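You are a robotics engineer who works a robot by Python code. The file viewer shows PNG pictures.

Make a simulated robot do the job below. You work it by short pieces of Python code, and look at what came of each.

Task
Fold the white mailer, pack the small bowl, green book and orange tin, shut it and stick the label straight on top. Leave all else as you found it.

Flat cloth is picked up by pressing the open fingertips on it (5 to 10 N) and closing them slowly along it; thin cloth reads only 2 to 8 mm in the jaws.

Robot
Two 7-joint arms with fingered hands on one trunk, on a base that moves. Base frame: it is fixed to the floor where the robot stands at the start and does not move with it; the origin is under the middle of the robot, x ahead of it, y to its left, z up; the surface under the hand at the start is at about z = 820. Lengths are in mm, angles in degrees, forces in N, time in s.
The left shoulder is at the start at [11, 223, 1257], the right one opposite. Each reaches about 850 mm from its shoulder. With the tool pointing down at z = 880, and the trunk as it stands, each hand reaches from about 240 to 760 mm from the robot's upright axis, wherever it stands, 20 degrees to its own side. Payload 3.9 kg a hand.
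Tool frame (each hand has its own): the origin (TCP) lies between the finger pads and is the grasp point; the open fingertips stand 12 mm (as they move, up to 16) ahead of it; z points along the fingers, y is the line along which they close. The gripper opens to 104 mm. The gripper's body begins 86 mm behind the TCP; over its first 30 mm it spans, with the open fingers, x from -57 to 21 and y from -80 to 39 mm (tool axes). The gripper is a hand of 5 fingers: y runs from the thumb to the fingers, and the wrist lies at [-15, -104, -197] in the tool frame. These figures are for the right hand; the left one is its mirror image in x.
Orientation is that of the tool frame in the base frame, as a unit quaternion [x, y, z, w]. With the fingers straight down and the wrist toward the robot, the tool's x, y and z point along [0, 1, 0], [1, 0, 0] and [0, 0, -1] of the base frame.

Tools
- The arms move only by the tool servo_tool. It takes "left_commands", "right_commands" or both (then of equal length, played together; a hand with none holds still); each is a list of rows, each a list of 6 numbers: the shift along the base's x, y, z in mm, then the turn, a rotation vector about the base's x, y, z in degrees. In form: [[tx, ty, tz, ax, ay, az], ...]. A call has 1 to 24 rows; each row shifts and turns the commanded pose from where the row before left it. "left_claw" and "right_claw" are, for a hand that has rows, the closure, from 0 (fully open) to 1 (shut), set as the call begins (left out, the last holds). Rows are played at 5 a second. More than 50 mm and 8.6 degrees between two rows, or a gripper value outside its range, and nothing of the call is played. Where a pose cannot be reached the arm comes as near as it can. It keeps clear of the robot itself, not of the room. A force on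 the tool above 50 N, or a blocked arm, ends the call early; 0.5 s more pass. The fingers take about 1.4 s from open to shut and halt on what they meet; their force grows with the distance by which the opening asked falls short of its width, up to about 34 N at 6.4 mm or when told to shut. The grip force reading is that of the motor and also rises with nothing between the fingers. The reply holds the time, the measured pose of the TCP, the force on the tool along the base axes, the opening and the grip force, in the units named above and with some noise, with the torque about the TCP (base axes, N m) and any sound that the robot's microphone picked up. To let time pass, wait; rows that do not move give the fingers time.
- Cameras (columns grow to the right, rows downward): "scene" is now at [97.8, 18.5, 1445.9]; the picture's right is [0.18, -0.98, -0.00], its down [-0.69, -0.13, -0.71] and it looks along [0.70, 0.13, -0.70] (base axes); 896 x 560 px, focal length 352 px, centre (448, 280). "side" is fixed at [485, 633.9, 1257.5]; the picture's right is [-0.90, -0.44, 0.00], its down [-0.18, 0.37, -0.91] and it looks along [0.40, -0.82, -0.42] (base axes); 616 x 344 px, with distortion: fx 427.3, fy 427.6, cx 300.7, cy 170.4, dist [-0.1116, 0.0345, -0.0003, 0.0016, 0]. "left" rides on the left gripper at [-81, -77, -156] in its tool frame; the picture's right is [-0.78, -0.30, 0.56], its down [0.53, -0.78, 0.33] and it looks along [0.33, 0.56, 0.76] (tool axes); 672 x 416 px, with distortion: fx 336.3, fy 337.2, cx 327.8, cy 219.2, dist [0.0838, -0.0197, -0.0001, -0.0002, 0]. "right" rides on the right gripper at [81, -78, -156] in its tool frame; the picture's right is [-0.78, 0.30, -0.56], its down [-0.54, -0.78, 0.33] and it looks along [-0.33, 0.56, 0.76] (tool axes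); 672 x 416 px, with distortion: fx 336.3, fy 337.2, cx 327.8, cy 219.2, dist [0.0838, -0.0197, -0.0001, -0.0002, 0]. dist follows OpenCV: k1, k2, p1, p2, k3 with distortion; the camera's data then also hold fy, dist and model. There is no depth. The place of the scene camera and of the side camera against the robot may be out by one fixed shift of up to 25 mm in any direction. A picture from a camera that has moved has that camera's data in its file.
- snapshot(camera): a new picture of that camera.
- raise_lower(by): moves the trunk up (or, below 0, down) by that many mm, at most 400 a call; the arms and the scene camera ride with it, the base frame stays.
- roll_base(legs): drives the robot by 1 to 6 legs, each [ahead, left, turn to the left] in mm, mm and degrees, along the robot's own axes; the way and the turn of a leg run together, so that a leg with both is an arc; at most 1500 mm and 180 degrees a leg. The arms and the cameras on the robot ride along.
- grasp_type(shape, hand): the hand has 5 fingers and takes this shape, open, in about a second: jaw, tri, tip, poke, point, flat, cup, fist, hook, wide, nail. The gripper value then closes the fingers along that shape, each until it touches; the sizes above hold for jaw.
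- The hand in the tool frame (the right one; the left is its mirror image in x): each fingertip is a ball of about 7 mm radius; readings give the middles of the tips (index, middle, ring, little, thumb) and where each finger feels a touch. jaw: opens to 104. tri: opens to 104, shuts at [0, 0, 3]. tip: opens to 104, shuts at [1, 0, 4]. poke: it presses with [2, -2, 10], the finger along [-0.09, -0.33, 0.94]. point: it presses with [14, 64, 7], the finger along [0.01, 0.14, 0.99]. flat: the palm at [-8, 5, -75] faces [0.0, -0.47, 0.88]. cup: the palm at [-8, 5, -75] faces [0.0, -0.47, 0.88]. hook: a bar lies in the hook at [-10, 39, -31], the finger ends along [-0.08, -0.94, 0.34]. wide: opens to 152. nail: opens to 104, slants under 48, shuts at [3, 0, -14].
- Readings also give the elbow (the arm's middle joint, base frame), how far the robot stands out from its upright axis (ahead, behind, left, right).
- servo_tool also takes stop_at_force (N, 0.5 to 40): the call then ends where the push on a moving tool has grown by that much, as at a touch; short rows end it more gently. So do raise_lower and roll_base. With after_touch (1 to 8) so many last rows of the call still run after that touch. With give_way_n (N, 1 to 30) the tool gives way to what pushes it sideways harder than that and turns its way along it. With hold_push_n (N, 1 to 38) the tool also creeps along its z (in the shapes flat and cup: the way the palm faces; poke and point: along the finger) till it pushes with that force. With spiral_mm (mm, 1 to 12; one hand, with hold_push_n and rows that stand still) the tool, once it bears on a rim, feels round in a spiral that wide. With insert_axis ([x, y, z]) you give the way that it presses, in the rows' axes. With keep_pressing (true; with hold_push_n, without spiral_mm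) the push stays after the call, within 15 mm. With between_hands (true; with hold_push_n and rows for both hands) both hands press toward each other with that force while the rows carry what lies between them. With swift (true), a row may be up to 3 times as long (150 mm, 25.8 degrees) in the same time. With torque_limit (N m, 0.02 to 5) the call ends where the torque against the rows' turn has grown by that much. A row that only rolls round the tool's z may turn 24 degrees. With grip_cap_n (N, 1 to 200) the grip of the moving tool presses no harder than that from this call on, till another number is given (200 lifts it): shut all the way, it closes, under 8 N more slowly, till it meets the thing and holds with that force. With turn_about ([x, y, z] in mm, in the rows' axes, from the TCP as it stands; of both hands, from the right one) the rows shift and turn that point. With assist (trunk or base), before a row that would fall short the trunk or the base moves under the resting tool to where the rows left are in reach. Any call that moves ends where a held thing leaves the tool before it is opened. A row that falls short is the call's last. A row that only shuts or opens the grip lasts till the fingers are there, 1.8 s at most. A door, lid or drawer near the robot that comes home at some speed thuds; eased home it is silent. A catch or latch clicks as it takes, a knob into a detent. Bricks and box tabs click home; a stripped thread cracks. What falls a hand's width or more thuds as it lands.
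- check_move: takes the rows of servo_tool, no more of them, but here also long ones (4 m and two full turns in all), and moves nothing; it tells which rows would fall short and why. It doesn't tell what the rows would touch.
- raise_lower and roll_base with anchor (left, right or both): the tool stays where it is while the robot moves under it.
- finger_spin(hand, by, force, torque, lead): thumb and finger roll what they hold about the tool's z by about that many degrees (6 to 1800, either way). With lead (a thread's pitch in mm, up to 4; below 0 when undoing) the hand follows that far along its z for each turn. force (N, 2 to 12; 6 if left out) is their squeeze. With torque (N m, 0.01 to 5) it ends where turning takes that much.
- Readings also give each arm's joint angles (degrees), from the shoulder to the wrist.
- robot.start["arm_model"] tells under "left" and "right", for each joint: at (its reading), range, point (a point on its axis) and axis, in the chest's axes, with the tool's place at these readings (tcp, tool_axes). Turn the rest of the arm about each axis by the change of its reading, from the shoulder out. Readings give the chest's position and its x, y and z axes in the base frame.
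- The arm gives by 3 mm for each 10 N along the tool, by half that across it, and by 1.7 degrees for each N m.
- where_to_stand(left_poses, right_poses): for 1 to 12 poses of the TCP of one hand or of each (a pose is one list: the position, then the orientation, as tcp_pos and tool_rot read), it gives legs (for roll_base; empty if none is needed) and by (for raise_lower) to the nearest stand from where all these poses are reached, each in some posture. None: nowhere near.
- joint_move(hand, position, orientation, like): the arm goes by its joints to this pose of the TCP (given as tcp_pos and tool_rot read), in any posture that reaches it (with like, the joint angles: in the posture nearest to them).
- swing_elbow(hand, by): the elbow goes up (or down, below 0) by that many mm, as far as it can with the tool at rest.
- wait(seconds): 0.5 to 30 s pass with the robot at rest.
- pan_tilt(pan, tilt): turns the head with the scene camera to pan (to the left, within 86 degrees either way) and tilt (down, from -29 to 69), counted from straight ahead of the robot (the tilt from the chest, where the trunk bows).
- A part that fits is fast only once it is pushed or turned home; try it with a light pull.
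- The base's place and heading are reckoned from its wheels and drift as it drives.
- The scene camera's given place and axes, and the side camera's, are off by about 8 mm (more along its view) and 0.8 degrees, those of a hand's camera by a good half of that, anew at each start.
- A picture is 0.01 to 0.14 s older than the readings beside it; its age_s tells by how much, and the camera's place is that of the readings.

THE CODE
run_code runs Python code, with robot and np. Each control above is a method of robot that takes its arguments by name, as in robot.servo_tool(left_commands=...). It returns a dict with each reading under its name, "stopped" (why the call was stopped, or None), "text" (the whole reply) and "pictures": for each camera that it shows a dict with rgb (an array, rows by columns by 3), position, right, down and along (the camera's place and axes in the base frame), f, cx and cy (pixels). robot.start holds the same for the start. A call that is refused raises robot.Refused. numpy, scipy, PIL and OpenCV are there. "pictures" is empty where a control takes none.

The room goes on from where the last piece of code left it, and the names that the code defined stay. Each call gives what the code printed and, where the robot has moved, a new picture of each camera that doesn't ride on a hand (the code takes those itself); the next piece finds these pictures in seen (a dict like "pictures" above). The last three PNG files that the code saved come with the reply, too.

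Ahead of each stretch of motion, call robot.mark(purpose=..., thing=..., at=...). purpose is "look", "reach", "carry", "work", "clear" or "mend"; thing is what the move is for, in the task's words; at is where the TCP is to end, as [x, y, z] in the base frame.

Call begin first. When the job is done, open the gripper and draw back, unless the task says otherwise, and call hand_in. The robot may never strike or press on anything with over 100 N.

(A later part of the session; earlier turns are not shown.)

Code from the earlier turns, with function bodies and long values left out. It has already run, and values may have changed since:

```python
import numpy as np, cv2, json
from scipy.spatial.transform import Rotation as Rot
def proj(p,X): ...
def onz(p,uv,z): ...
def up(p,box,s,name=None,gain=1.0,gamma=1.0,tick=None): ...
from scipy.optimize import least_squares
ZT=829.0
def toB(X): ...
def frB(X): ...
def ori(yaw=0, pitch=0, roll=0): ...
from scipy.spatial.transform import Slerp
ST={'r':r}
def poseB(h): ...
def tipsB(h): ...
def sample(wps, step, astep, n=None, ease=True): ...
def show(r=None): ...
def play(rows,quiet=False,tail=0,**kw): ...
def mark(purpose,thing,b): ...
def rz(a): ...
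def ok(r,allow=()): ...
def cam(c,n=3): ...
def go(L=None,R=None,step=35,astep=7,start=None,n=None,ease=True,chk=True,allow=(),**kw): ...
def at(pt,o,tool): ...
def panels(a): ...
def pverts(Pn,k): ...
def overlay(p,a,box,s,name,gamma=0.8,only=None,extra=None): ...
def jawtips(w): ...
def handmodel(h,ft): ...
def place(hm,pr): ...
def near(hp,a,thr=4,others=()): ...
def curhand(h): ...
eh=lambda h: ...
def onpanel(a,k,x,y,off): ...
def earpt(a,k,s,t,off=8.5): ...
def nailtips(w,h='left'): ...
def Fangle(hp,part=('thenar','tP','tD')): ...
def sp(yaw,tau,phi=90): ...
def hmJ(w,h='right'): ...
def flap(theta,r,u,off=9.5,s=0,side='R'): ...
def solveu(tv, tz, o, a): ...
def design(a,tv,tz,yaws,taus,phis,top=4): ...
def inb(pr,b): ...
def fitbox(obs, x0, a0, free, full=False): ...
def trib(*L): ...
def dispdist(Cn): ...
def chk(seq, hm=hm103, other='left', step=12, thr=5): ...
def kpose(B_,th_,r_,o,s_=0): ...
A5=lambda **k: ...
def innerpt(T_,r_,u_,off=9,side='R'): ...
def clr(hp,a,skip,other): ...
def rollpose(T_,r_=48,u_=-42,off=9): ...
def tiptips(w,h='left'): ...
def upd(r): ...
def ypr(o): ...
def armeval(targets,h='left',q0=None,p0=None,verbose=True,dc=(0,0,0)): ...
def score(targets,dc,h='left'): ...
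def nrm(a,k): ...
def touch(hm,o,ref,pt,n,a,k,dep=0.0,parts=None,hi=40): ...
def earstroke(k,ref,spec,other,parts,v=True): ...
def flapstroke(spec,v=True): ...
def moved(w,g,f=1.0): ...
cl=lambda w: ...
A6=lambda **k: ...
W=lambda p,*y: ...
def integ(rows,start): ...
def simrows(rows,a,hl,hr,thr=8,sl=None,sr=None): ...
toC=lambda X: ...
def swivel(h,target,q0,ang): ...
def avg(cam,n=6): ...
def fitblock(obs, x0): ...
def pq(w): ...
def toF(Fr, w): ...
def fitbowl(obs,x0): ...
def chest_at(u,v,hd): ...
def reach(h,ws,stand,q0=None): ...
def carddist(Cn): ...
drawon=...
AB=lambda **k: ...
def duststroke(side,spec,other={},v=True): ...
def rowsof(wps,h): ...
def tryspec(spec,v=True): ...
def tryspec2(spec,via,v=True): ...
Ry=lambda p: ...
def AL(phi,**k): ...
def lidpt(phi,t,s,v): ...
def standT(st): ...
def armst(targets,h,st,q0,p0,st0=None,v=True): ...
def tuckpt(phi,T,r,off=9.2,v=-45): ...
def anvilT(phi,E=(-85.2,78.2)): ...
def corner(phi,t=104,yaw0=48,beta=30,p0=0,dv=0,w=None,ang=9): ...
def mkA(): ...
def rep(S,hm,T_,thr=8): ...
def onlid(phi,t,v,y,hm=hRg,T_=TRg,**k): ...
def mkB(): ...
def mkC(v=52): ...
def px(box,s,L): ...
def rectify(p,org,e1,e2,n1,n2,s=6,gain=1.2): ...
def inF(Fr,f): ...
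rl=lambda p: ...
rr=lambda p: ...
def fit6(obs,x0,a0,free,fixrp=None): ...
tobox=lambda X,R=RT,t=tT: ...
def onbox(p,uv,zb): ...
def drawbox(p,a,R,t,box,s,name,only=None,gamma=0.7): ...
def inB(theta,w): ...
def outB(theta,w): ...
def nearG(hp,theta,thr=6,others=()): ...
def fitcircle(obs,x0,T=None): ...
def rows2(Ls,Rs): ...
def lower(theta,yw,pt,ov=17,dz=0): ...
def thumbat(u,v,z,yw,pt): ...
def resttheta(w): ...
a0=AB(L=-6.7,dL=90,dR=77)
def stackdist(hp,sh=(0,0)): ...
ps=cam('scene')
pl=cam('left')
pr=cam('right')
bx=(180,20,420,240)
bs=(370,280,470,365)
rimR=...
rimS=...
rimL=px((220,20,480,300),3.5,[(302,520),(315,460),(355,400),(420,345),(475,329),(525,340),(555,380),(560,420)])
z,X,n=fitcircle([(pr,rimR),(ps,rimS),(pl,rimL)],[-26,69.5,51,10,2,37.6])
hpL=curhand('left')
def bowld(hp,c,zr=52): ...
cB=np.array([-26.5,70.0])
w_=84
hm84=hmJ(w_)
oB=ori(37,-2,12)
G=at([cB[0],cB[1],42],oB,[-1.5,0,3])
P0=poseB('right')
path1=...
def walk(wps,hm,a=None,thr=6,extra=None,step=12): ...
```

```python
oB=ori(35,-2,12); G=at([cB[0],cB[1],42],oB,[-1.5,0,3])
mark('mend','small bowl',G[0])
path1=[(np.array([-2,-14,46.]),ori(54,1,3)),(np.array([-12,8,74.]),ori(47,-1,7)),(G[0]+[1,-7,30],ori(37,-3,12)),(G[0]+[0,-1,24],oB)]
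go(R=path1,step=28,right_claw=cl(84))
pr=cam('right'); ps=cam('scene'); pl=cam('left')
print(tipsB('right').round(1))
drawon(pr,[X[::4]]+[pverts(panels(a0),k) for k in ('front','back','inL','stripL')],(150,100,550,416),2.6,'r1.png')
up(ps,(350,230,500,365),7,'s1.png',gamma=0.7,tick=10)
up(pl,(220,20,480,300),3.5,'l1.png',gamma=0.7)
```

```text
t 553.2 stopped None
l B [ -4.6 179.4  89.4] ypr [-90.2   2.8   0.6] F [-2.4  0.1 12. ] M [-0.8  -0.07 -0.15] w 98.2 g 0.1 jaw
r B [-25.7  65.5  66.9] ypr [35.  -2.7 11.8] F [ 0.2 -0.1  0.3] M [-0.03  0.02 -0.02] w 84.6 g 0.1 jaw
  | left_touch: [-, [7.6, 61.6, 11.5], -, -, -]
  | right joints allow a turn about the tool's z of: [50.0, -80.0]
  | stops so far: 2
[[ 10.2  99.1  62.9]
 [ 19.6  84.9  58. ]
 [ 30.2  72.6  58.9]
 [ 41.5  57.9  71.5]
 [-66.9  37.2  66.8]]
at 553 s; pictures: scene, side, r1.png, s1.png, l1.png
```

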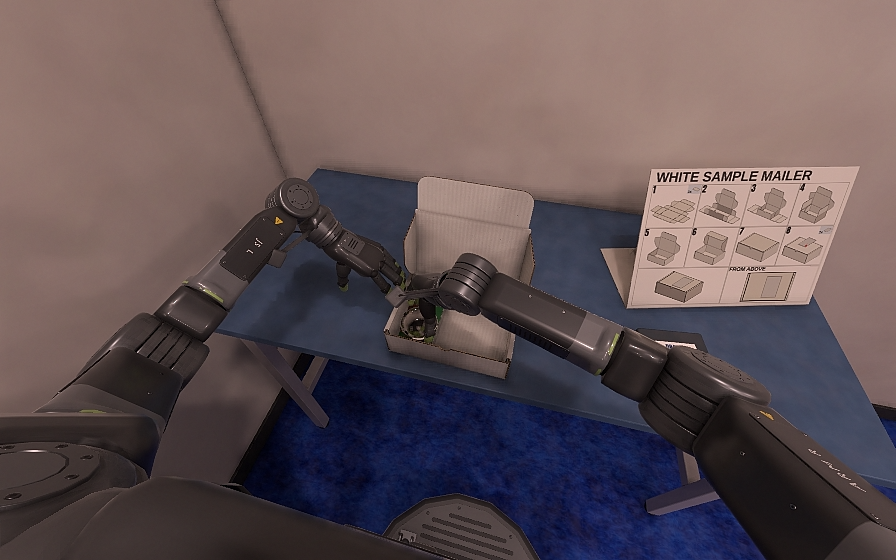

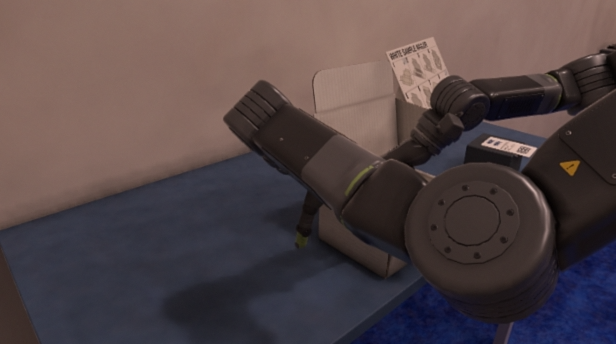

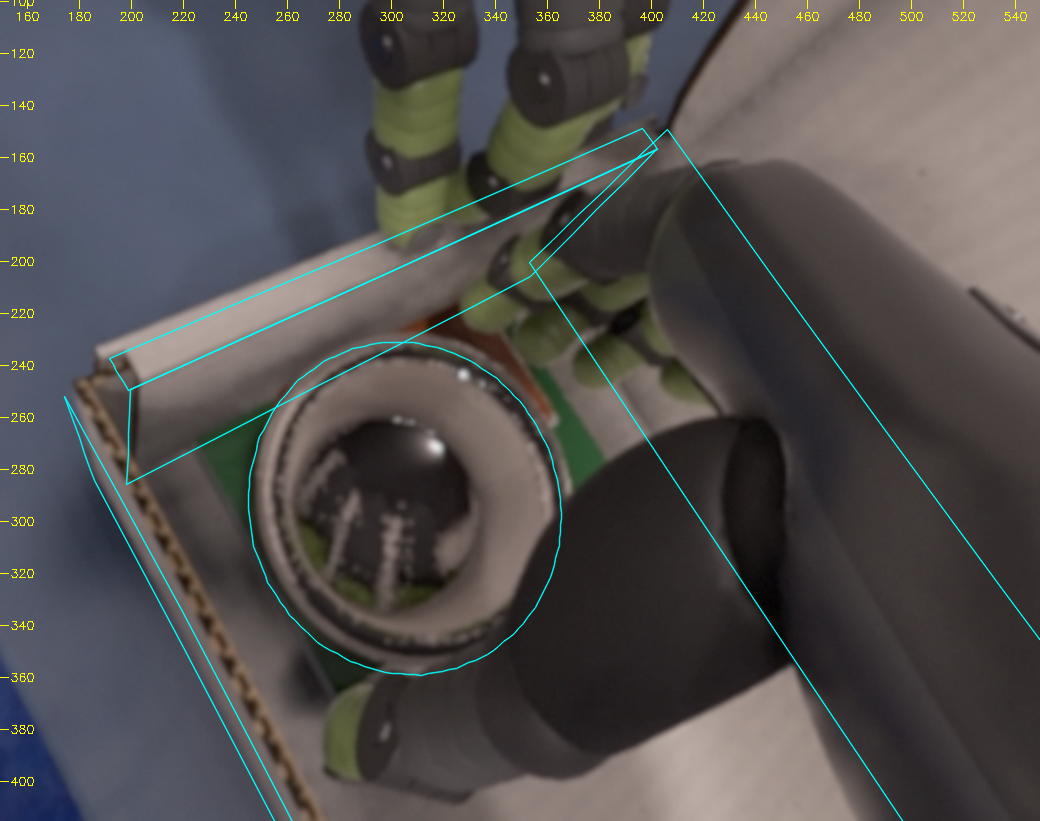

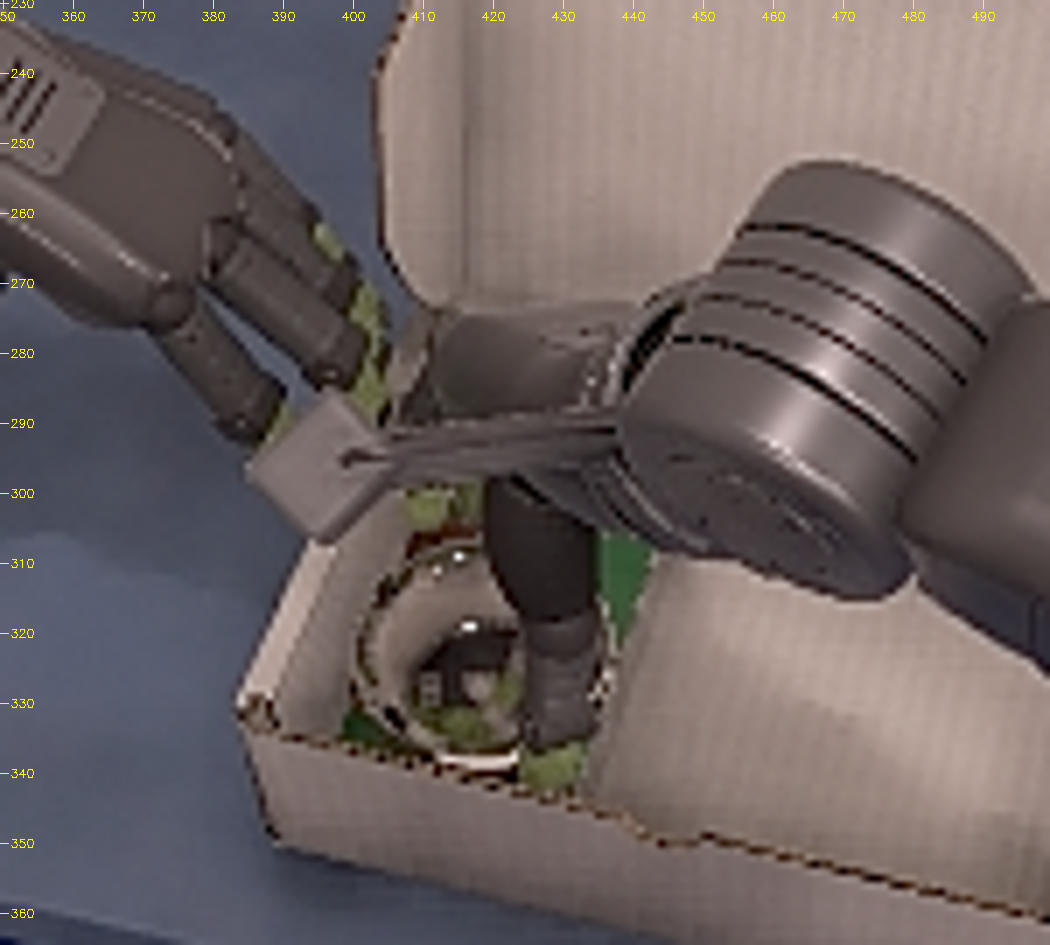

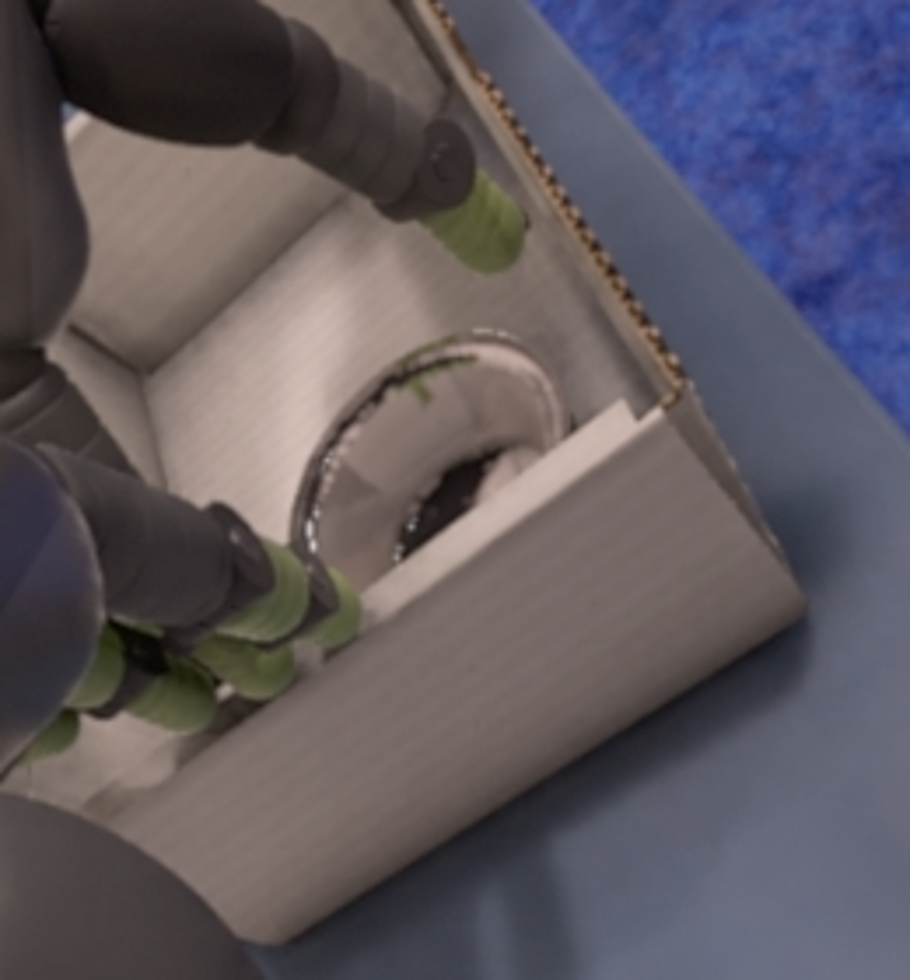

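```python
G=at([-25.0,69.5,43],oB,[-1.5,0,3])
mark('reach','small bowl',G[0])
go(R=[(G[0]+[0,-0.5,14],oB),G],step=10,stop_at_force=5)
print(tipsB('right').round(1))
r=ok(play({'right_commands':[[0.]*6]},right_claw=1.0,grip_cap_n=8))
print(tipsB('right').round(1))
pr=cam('right'); ps=cam('scene')
up(pr,(150,100,550,416),2.6,'r1.png',gamma=0.7)
```

```text
t 554.8 stopped None
l B [ -4.5 179.5  89.3] ypr [-90.2   2.7   0.6] F [-2.4  0.6 13.2] M [-0.78 -0.09 -0.12] w 97.6 g 0.1 jaw
r B [-25.1  72.4  45.8] ypr [34.9 -2.1 11.7] F [ 0.  -0.6  0.3] M [-0.01 -0.   -0.02] w 84.1 g 0.0 jaw
  | left_touch: [-, [8.6, 60.2, 10.9], -, -, -]
  | right_touch: [[9.4, 55.5, 3.6], -, -, -, -]
  | right joints allow a turn about the tool's z of: [50.0, -70.0]
  | stops so far: 2
[[ 11.3 105.1  40.7]
 [ 20.3  91.7  37.4]
 [ 30.9  79.4  38.3]
 [ 42.1  64.7  51. ]
 [-66.3  44.1  45.2]]
t 556.2 stopped None
l B [ -4.5 179.6  89.3] ypr [-90.2   2.7   0.6] F [-1.4  1.4 12.6] M [-0.79 -0.11 -0.11] w 97.8 g 0.0 jaw
r B [-24.7  72.2  45.9] ypr [34.9 -2.3 11.7] F [-0.1 -0.4 -0.2] M [-0.04  0.02  0.01] w 65.2 g 2.6 jaw
  | left_mean force: [-1.39, 1.24, 12.64]
  | left_touch: [-, [7.8, 61.9, 11.7], -, -, -]
  | right_mean force: [0.05, 0.06, -0.12]
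  | right_touch: [-, [-11.1, 26.0, 2.9], -, -, [0.2, -38.8, -4.4]]
  | right joints allow a turn about the tool's z of: [50.0, -70.0]
  | stops so far: 2
[[  2.9  99.4  42.1]
 [  6.7  81.9  38. ]
 [ 16.3  68.9  39.1]
 [ 27.6  57.7  46. ]
 [-62.8  47.4  44.1]]
at 556 s; pictures: scene, side, r1.png
```

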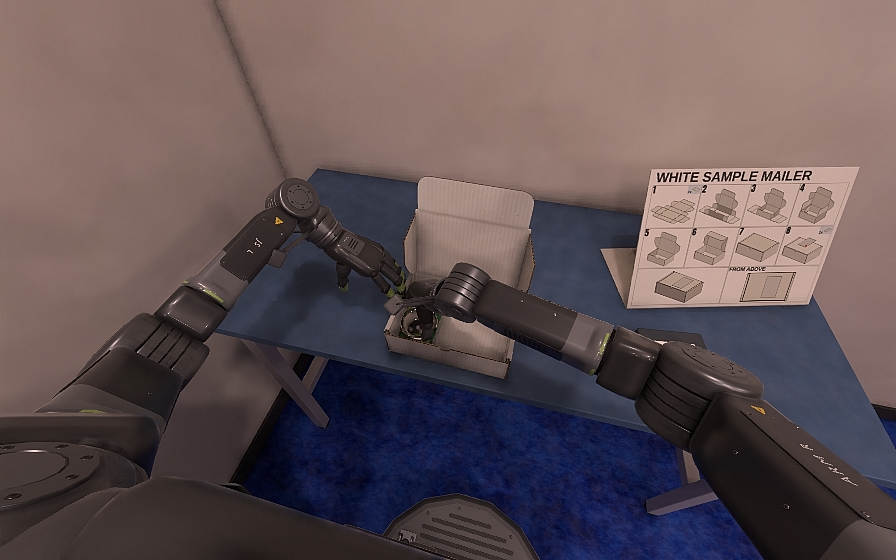

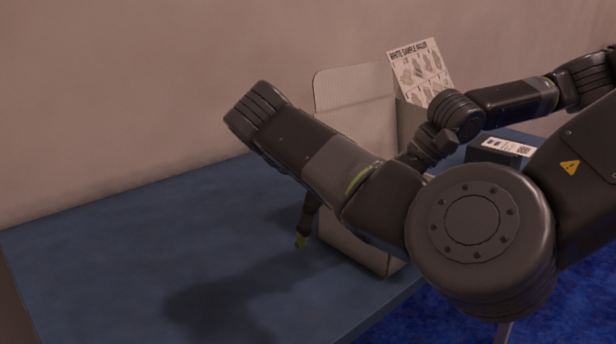

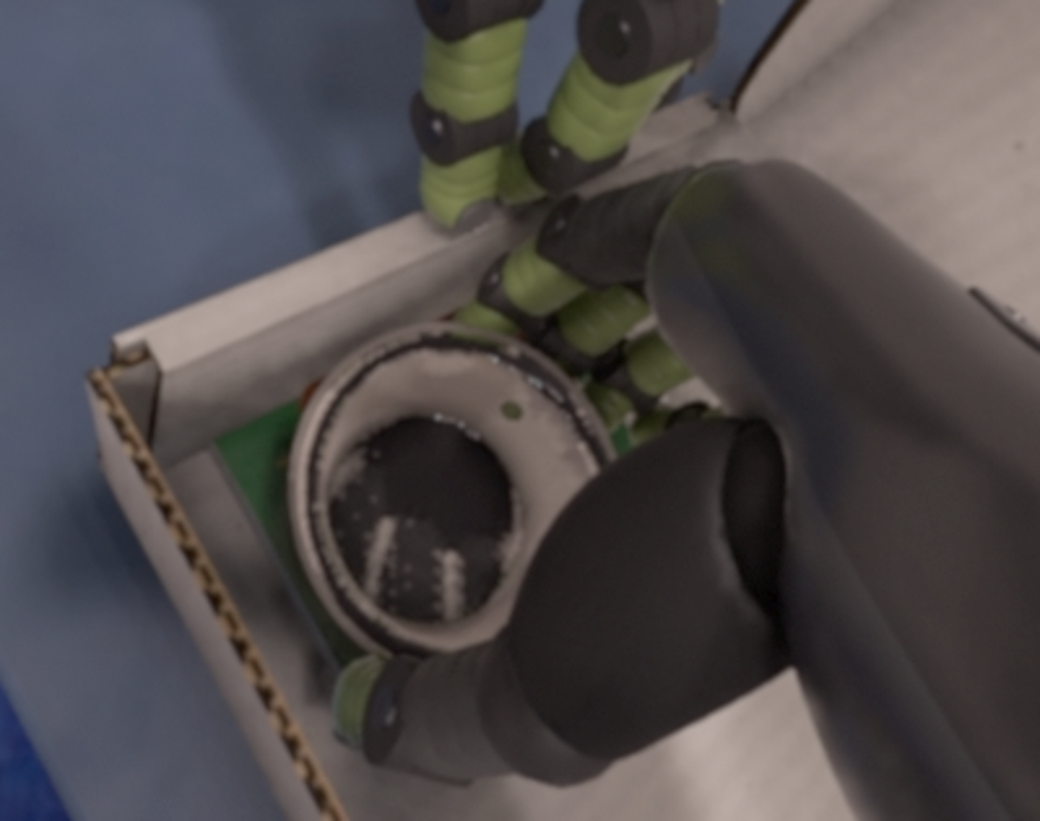

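```python
P0,o0=poseB('right'); oS=rz(-13)@o0
S=(np.array([-3.,-45,P0[2]-21]),oS)
mark('carry','small bowl',S[0])
go(R=[(P0+[1,-1,8],o0),(P0+[5,-10,12],o0)],step=7)
pr=cam('right'); up(pr,(150,100,550,416),2.6,'r1.png',gamma=0.7)
print(tipsB('right').round(1))
```

```text
t 557.4 stopped None
l B [ -4.4 179.3  89.1] ypr [-90.2   2.7   0.6] F [-2.4  1.1 13.2] M [-0.77 -0.06 -0.11] w 97.1 g 0.1 jaw
r B [-19.5  60.5  57.6] ypr [34.9 -2.1 11.7] F [ 0.1  0.  -1. ] M [0.05 0.04 0.  ] w 55.3 g 8.0 jaw
  | left_touch: [-, [8.3, 61.7, 11.8], -, -, -]
  | right_touch: [[6.9, 35.6, -7.1], [-9.9, 27.4, 0.3], -, -, [-0.2, -37.3, -17.6]]
  | right joints allow a turn about the tool's z of: [60.0, -80.0]
  | stops so far: 2
[[  4.9  85.8  54.3]
 [ 10.5  69.   50.6]
 [ 17.3  53.2  50.6]
 [ 29.5  41.3  59.2]
 [-51.8  38.7  56.1]]
at 558 s; pictures: scene, side, r1.png
```

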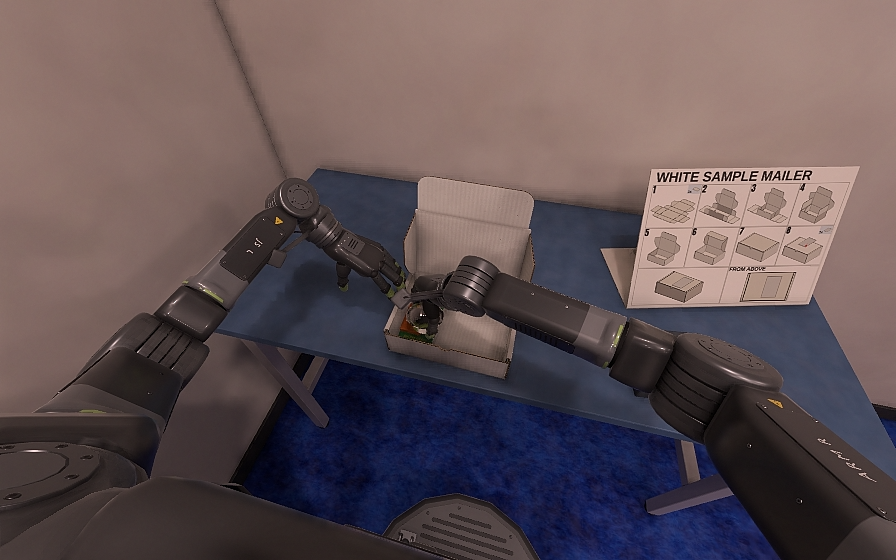

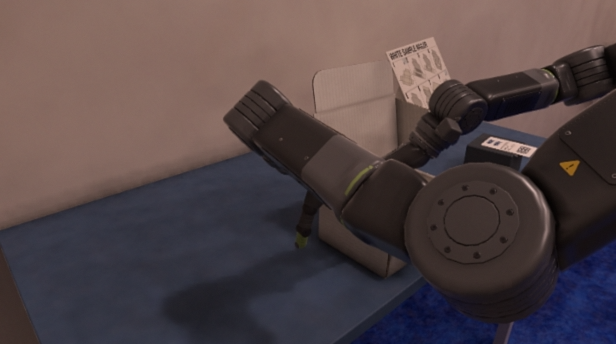

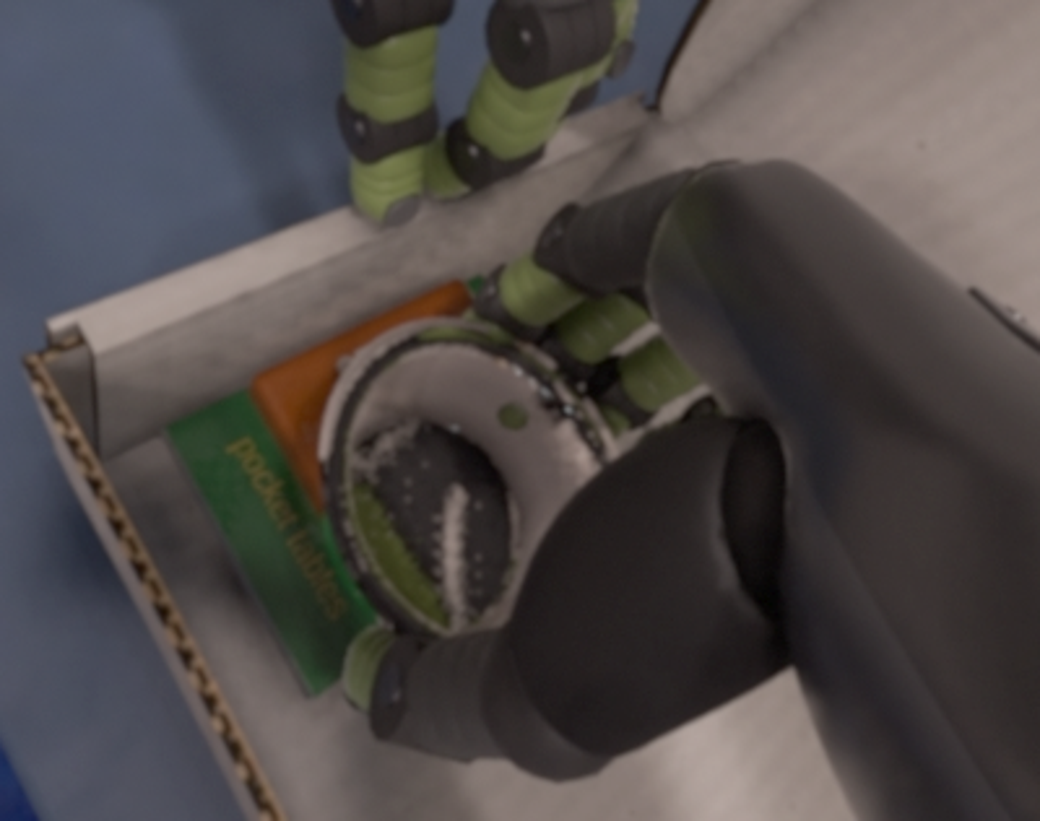

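```python
ps=cam('scene'); pl=cam('left')
up(ps,(385,285,465,350),13,'s1.png',gamma=0.7,tick=10)
up(pl,(270,70,410,200),7,'l1.png',gamma=0.7,tick=10)
rimR=px((150,100,550,416),2.6,[(319,470),(330,400),(370,345),(430,318),(490,322),(550,360),(600,420),(615,455),(330,530),(360,585),(400,622)])
def fitc(obs,x0,r0=37.4):
    def circ3(z,n=120):
        R=Rot.from_rotvec([z[3],z[4],0],degrees=True).as_matrix(); t=np.linspace(0,2*np.pi,n); return z[:3]+r0*np.c_[np.cos(t),np.sin(t),0*t]@R.T,R[:,2]
    def f(z):
        X,_=circ3(z,800); res=[]
        for p,uv in obs:
            q=proj(p,frB(X)); res+=[np.linalg.norm(q-np.array(u),axis=1).min() for u in uv]
        return np.array(res)
    so=least_squares(f,x0,diff_step=1e-2); X,n=circ3(so.x); print('centre',so.x[:3].round(1),'normal',n.round(2),'rv',so.x[3:].round(1),'rms %.2f'%np.sqrt((so.fun**2).mean())); return so.x,X,n
z,X,n=fitc([(pr,rimR)],[-20,60,68,-5,10])
drawon(pr,[X[::4]],(150,100,550,416),2.6,'r1.png')
```

```text
centre [-11.9  61.7  60. ] normal [ 0.09 -0.01  1.  ] rv [0.7 5.3] rms 0.45
at 559 s; pictures: s1.png, l1.png, r1.png
```

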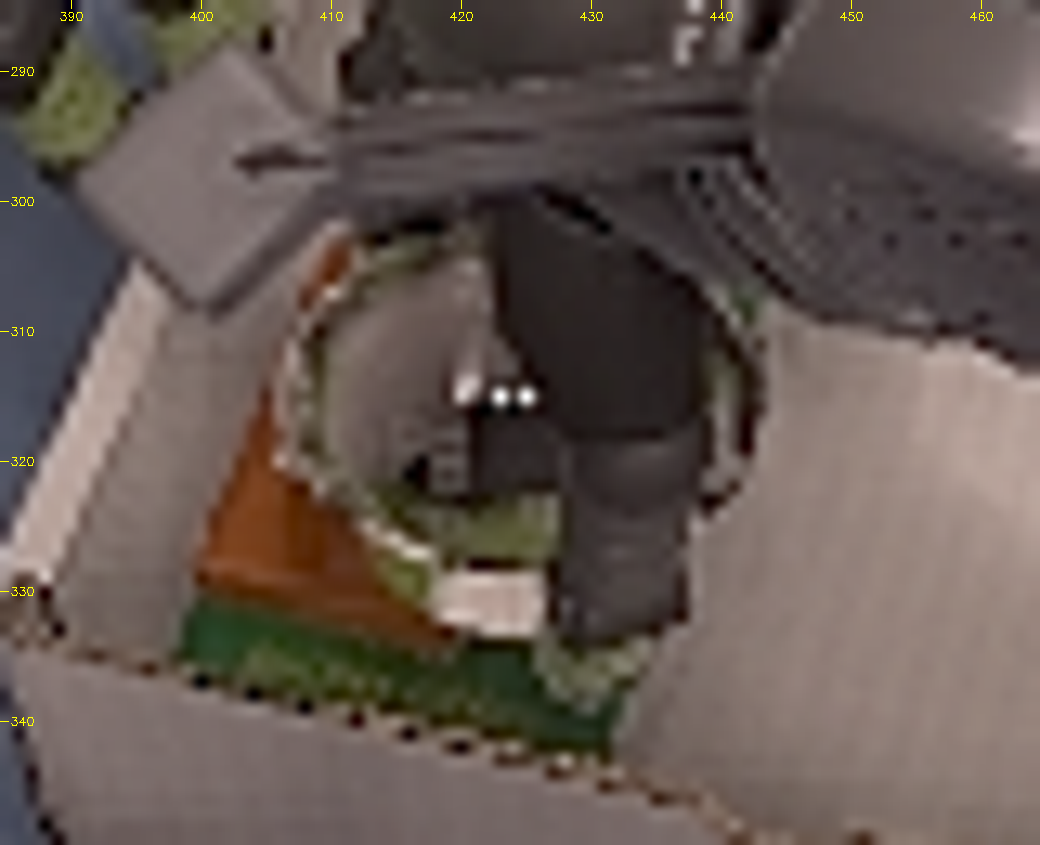

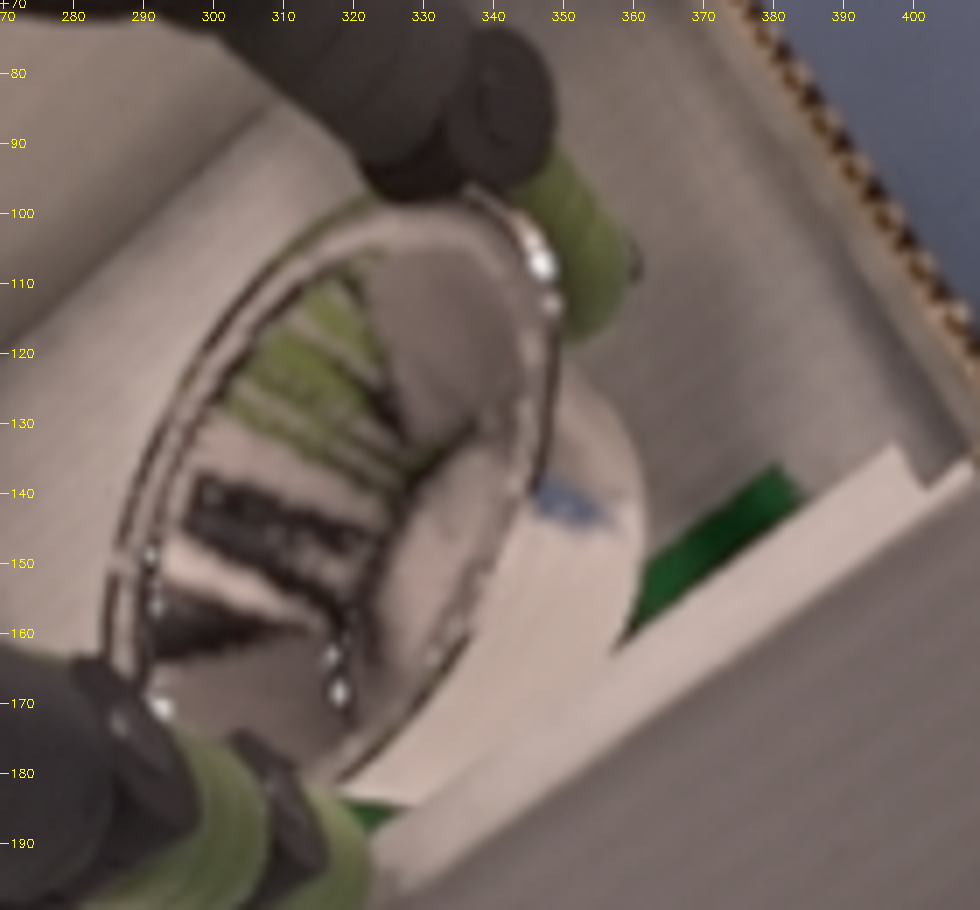

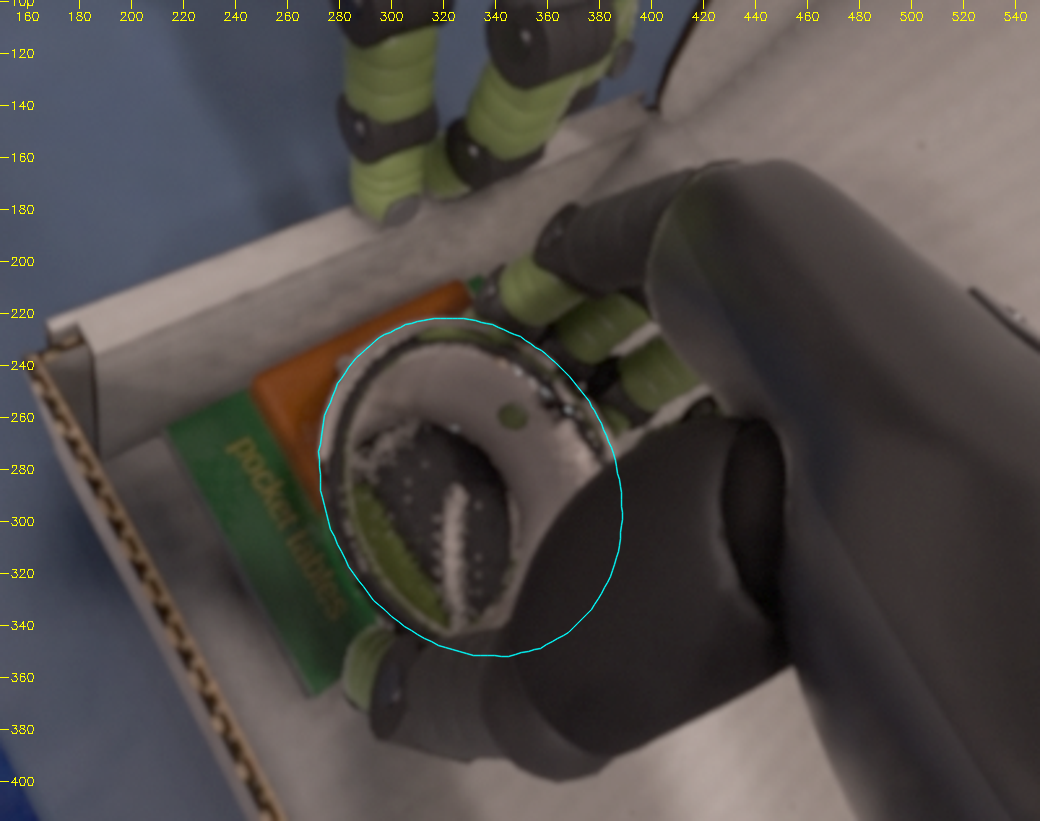

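```python
rimL=px((270,70,410,200),7,[(103,620),(115,545),(150,440),(215,330),(290,250),(360,200),(480,190),(545,250),(560,330),(548,460),(515,550),(465,650),(400,725),(345,778)])
rimS=px((385,285,465,350),13,[(275,420),(285,330),(335,270),(400,228),(765,390),(750,480),(715,520),(300,490),(370,545),(430,570),(500,575)])
z,X,n=fitc([(pr,rimR),(pl,rimL),(ps,rimS)],[-17,60,68,5,15])
drawon(pl,[X[::4]],(270,70,410,200),7,'l1.png')
drawon(pr,[X[::4]],(150,100,550,416),2.6,'r1.png')
```

```text
centre [-17.2  59.5  71.4] normal [ 0.18 -0.02  0.98] rv [ 1.2 10.7] rms 0.93
at 559 s; pictures: l1.png, r1.png
```

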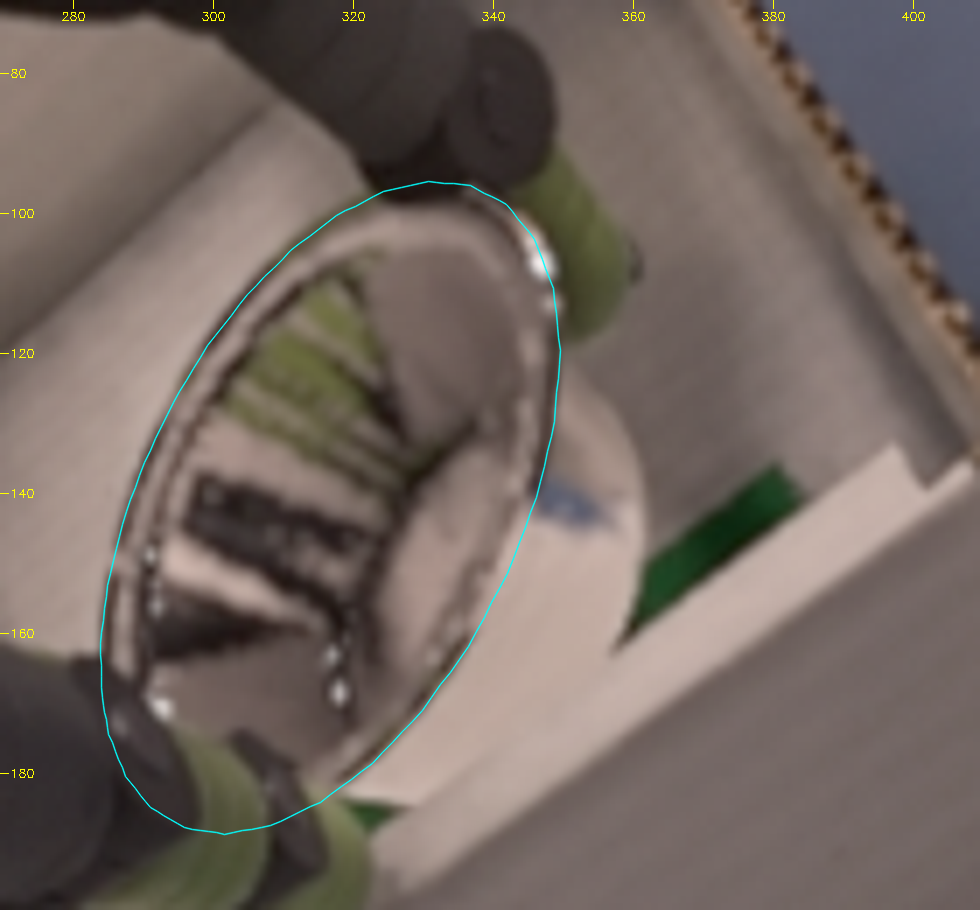

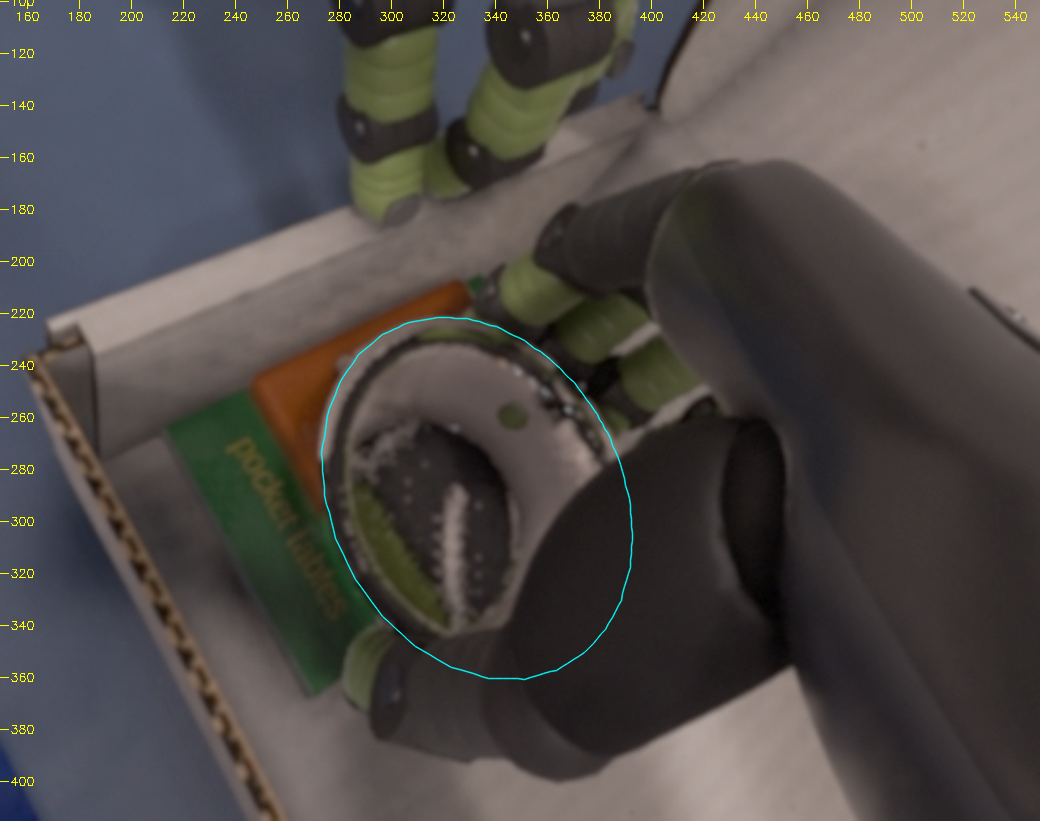

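```python
P0,o0=poseB('right'); cT=o0.T@(z[:3]-P0)
oS=rz(-13)@Rot.from_rotvec([0,-9,0],degrees=True).as_matrix()@o0
S=at([0,-48,33],oS,cT); print(S[0],ypr(oS))
hmc=handmodel('right',ST['r']['right_fingertips'])
wps=[(np.array([-10,20,60.]),Slerp([0,1],Rot.from_matrix([o0,oS]))(0.4).as_matrix()),(S[0]+[0,10,28],oS),(S[0]+[0,0,9],oS)]
walk([(P0,o0)]+wps+[S],hmc,step=25); print(near(place(hm84,S),a0,thr=8))
mark('carry','small bowl',S[0])
go(R=wps,step=22)
go(R=[(S[0]+[0,0,-6],oS)],step=5,stop_at_force=2.5,allow=('force','touch'))
print(tipsB('right').round(1))
pr=cam('right'); up(pr,(150,100,550,416),2.6,'r1.png',gamma=0.7)
```

```text
[  0.13864442 -46.99178823  18.97052079] [22.  5.  7.]
[-14.  39.  59.] [32. -1. 10.]  
[-10.  18.  60.] [29.  1.  9.]  
[-6. -3. 55.] [27.  3.  8.]  
[ -2. -24.  50.] [24.  4.  7.]  
[  0. -41.  39.] [22.  5.  7.]  
[  0. -47.  19.] [22.  5.  7.] base:{tD: 2} table:tD 4 
base:{tD: 2} back:{lM: 8, lD: 8} table:tD 4
t 560.5 stopped None
l B [ -4.7 179.5  89.1] ypr [-90.2   2.7   0.6] F [-2.1  1.  13.2] M [-0.79 -0.08 -0.11] w 98.0 g 0.0 jaw
r B [  0.9 -44.7  28.4] ypr [21.8  5.1  6.7] F [-0.  -0.2  0.3] M [-0.03 -0.01 -0.02] w 55.3 g 7.9 jaw
  | left_touch: [-, [7.3, 61.4, 10.7], -, -, -]
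  | right_touch: [[7.2, 34.8, -7.1], [-10.0, 27.5, -0.4], -, -, [0.5, -38.2, -18.0]]
  | right joints allow a turn about the tool's z of: [90.0, -40.0]
  | stops so far: 2
t 562.0 stopped stopped in row 5 (right hand): the force on the tool changed by as much as was asked; the commanded pose now lies on the row's line, as far along as the tool got
l B [ -3.3 178.3  90. ] ypr [-90.3   3.3   0.6] F [-0.5  0.5  1.6] M [-0.07  0.03 -0.02] w 97.8 g 0.0 jaw
r B [  1.4 -45.6  17.7] ypr [22.   5.1  6.7] F [-0.2 -0.1 -1.2] M [-0.01 -0.    0.  ] w 54.4 g 8.3 jaw
  | left_touch: [-, [7.2, 58.1, 12.9], -, -, -]
  | right_touch: [[7.3, 35.1, -7.7], [-9.1, 26.4, 1.5], -, -, [0.6, -37.8, -18.2]]
  | right joints allow a turn about the tool's z of: [90.0, -40.0]
  | stops so far: 2
  | stopped in row 5 (right hand): the force on the tool changed by as much as was asked; the commanded pose now lies on the row's line, as far along as the tool got
[[ 31.1 -26.5  18.1]
 [ 32.4 -44.5  14.9]
 [ 36.2 -61.2  16.4]
 [ 43.9 -75.2  26.7]
 [-33.9 -60.2  11.5]]
at 563 s; pictures: scene, side, r1.png
```

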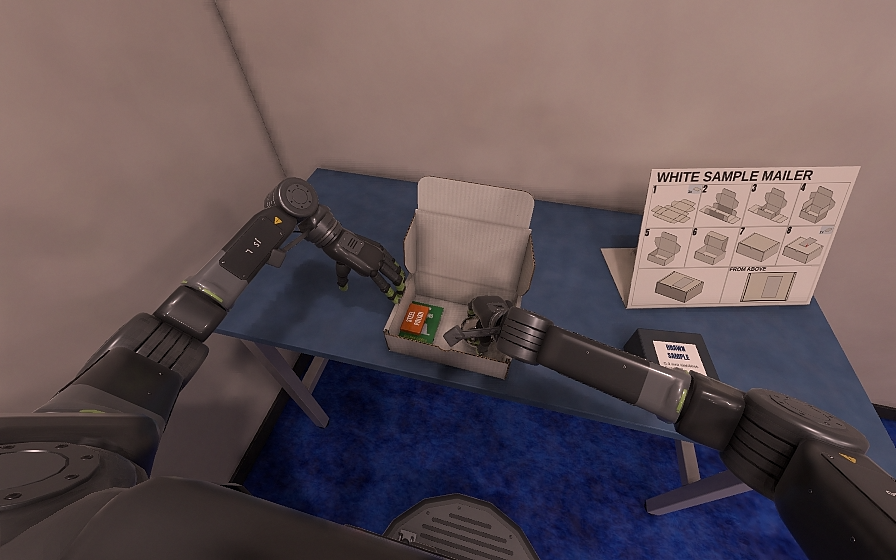

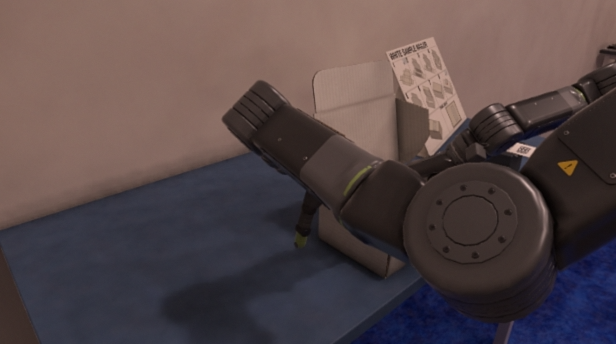

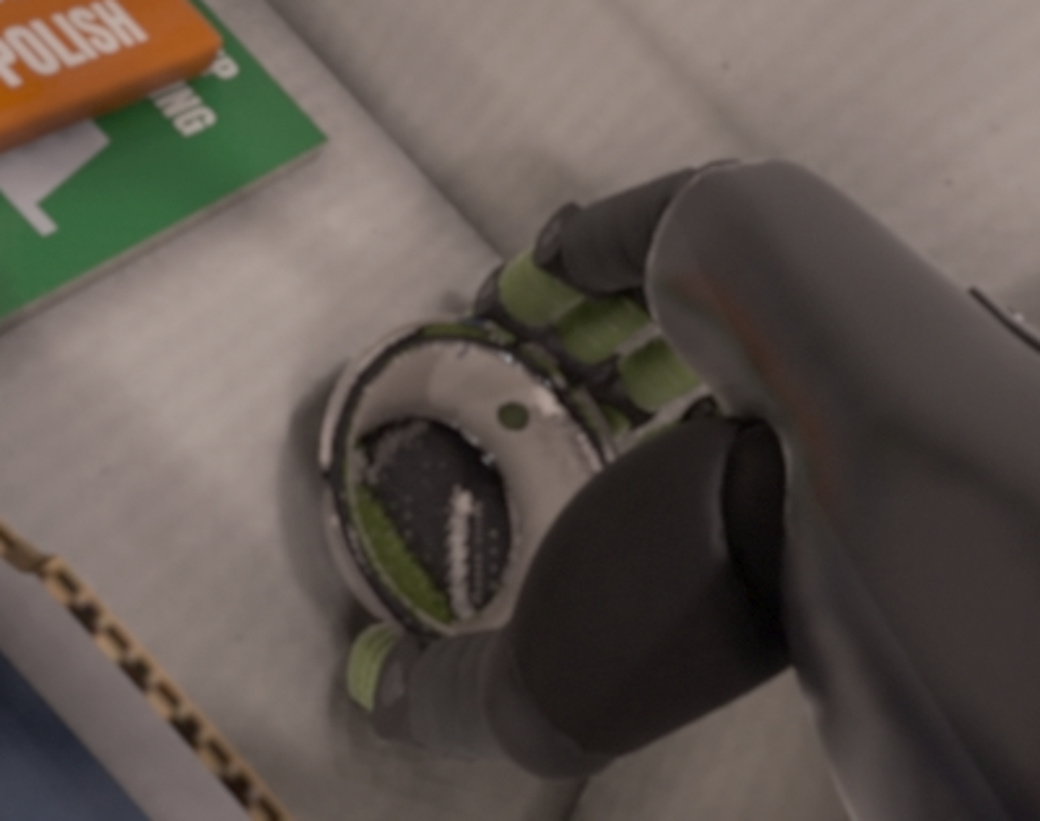

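```python
P0,o0=poseB('right')
oK=ori(0,-0.5,-2)
mark('clear','small bowl',P0+[0,0,40])
ok(play({'right_commands':[[0.]*6]},right_claw=cl(88),grip_cap_n=200,quiet=True)); show()
mark('reach','green book',[-18,35,108])
wps=[(P0+[0,0,32],o0),(np.array([-8,-15,85.]),ori(12,3,3)),(np.array([-20,35,108.]),oK)]
walk([(P0,o0)]+wps,hmJ(88),step=30)
go(R=wps,step=30)
pr=cam('right'); ps=cam('scene'); up(pr,(0,0,672,416),1.6,'r1.png',gamma=0.7,tick=50)
```

```text
t 565.0 stopped None
l B [ -3.9 178.4  87.7] ypr [-90.2   3.    0.6] F [-0.2 -0.2  2.1] M [-0.05 -0.   -0.05] w 97.9 g 0.0 jaw
r B [ -0.1 -47.   20.6] ypr [22.1  5.1  6.7] F [0.1 0.  0.1] M [0.02 0.02 0.02] w 88.6 g 0.2 jaw
  | left_mean force: [-0.21, -0.34, 0.83]
  | left_touch: [-, [7.6, 62.2, 12.2], -, -, -]
  | right_mean force: [-0.06, 0.09, -0.01]
  | right joints allow a turn about the tool's z of: [90.0, -40.0]
  | stops so far: 2
[  1. -46.  44.] [22.  5.  7.]  
[ -2. -35.  62.] [18.  4.  5.]  
[ -6. -20.  79.] [14.  3.  4.]  
[-11.  -3.  90.] [9. 2. 2.]  
[-15.  16.  99.] [ 5.  1. -0.]  
[-20.  35. 108.] [-0. -0. -2.]  
t 566.7 stopped None
l B [ -4.2 178.5  88. ] ypr [-90.3   3.    0.7] F [-0.2  1.3  2.7] M [-0.13  0.   -0.05] w 97.9 g 0.0 jaw
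r B [-23.1  36.2 108.4] ypr [ 0.1 -0.1 -1.8] F [-0.5 -0.2  0. ] M [-0.   -0.04 -0.02] w 88.6 g 0.0 jaw
  | left_touch: [-, [7.0, 60.5, 11.3], -, -, -]
  | right joints allow a turn about the tool's z of: [30.0, -140.0]
  | stops so far: 2
at 567 s; pictures: scene, side, r1.png
```

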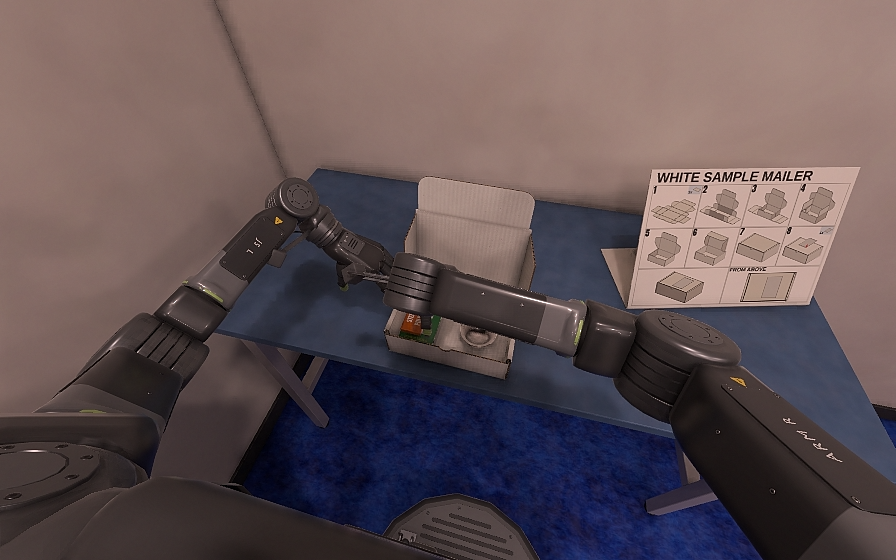

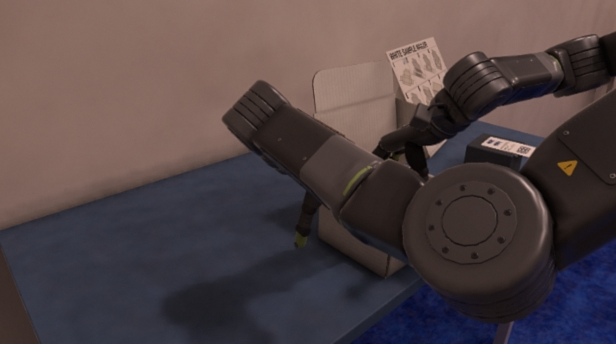

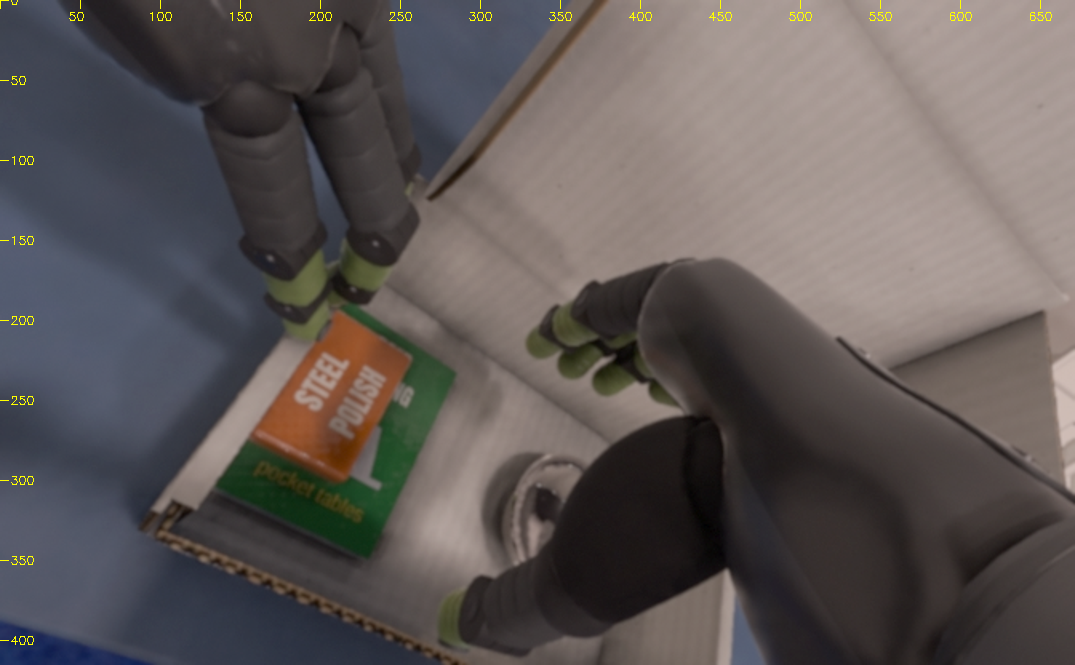

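```python
bx=(0,0,672,416)
print('book',toB(onz(pr,px(bx,1.6,[(216,486),(372,557),(456,375),(345,305)]),ZT+10.5)).round(1).tolist())
print('tin',toB(onz(pr,px(bx,1.6,[(251,437),(345,481),(412,355),(337,310)]),ZT+23)).round(1).tolist())
r=ok(upd(robot.grasp_type(shape='wide',hand='right'))); show(); print(np.round(r['right_fingertips'],1))
pr=cam('right'); overlay(pr,a0,(60,100,400,416),3,'r1.png',only=('front','back','inL','stripL','base'))
```

```text
book [[-52.8, 109.5, 10.5], [-52.1, 37.5, 10.5], [49.9, 38.2, 10.5], [48.1, 108.0, 10.5]]
tin [[-33.4, 110.0, 23.0], [-31.9, 67.9, 23.0], [38.2, 68.5, 23.0], [36.4, 110.5, 23.0]]
t 567.6 stopped None
l B [ -4.  178.5  87.3] ypr [-90.3   2.9   0.6] F [-0.8 -0.1  1.1] M [-0.09 -0.    0.02] w 97.4 g 0.0 jaw
r B [-22.   35.4 108.6] ypr [ 0.1 -0.3 -2. ] F [ 0.6 -0.2  0.1] M [ 0.01  0.02 -0.02] w 150.9 g 0.1 wide
  | left_touch: [-, [6.4, 62.3, 10.4], -, -, -]
  | stops so far: 2
[[  6.3  82.5 -14.3]
 [-11.5  82.  -12.2]
 [-27.   81.6 -14.7]
 [-43.7  71.5 -32.2]
 [  0.  -82.7 -13.9]]
at 568 s; pictures: scene, side, r1.png
```

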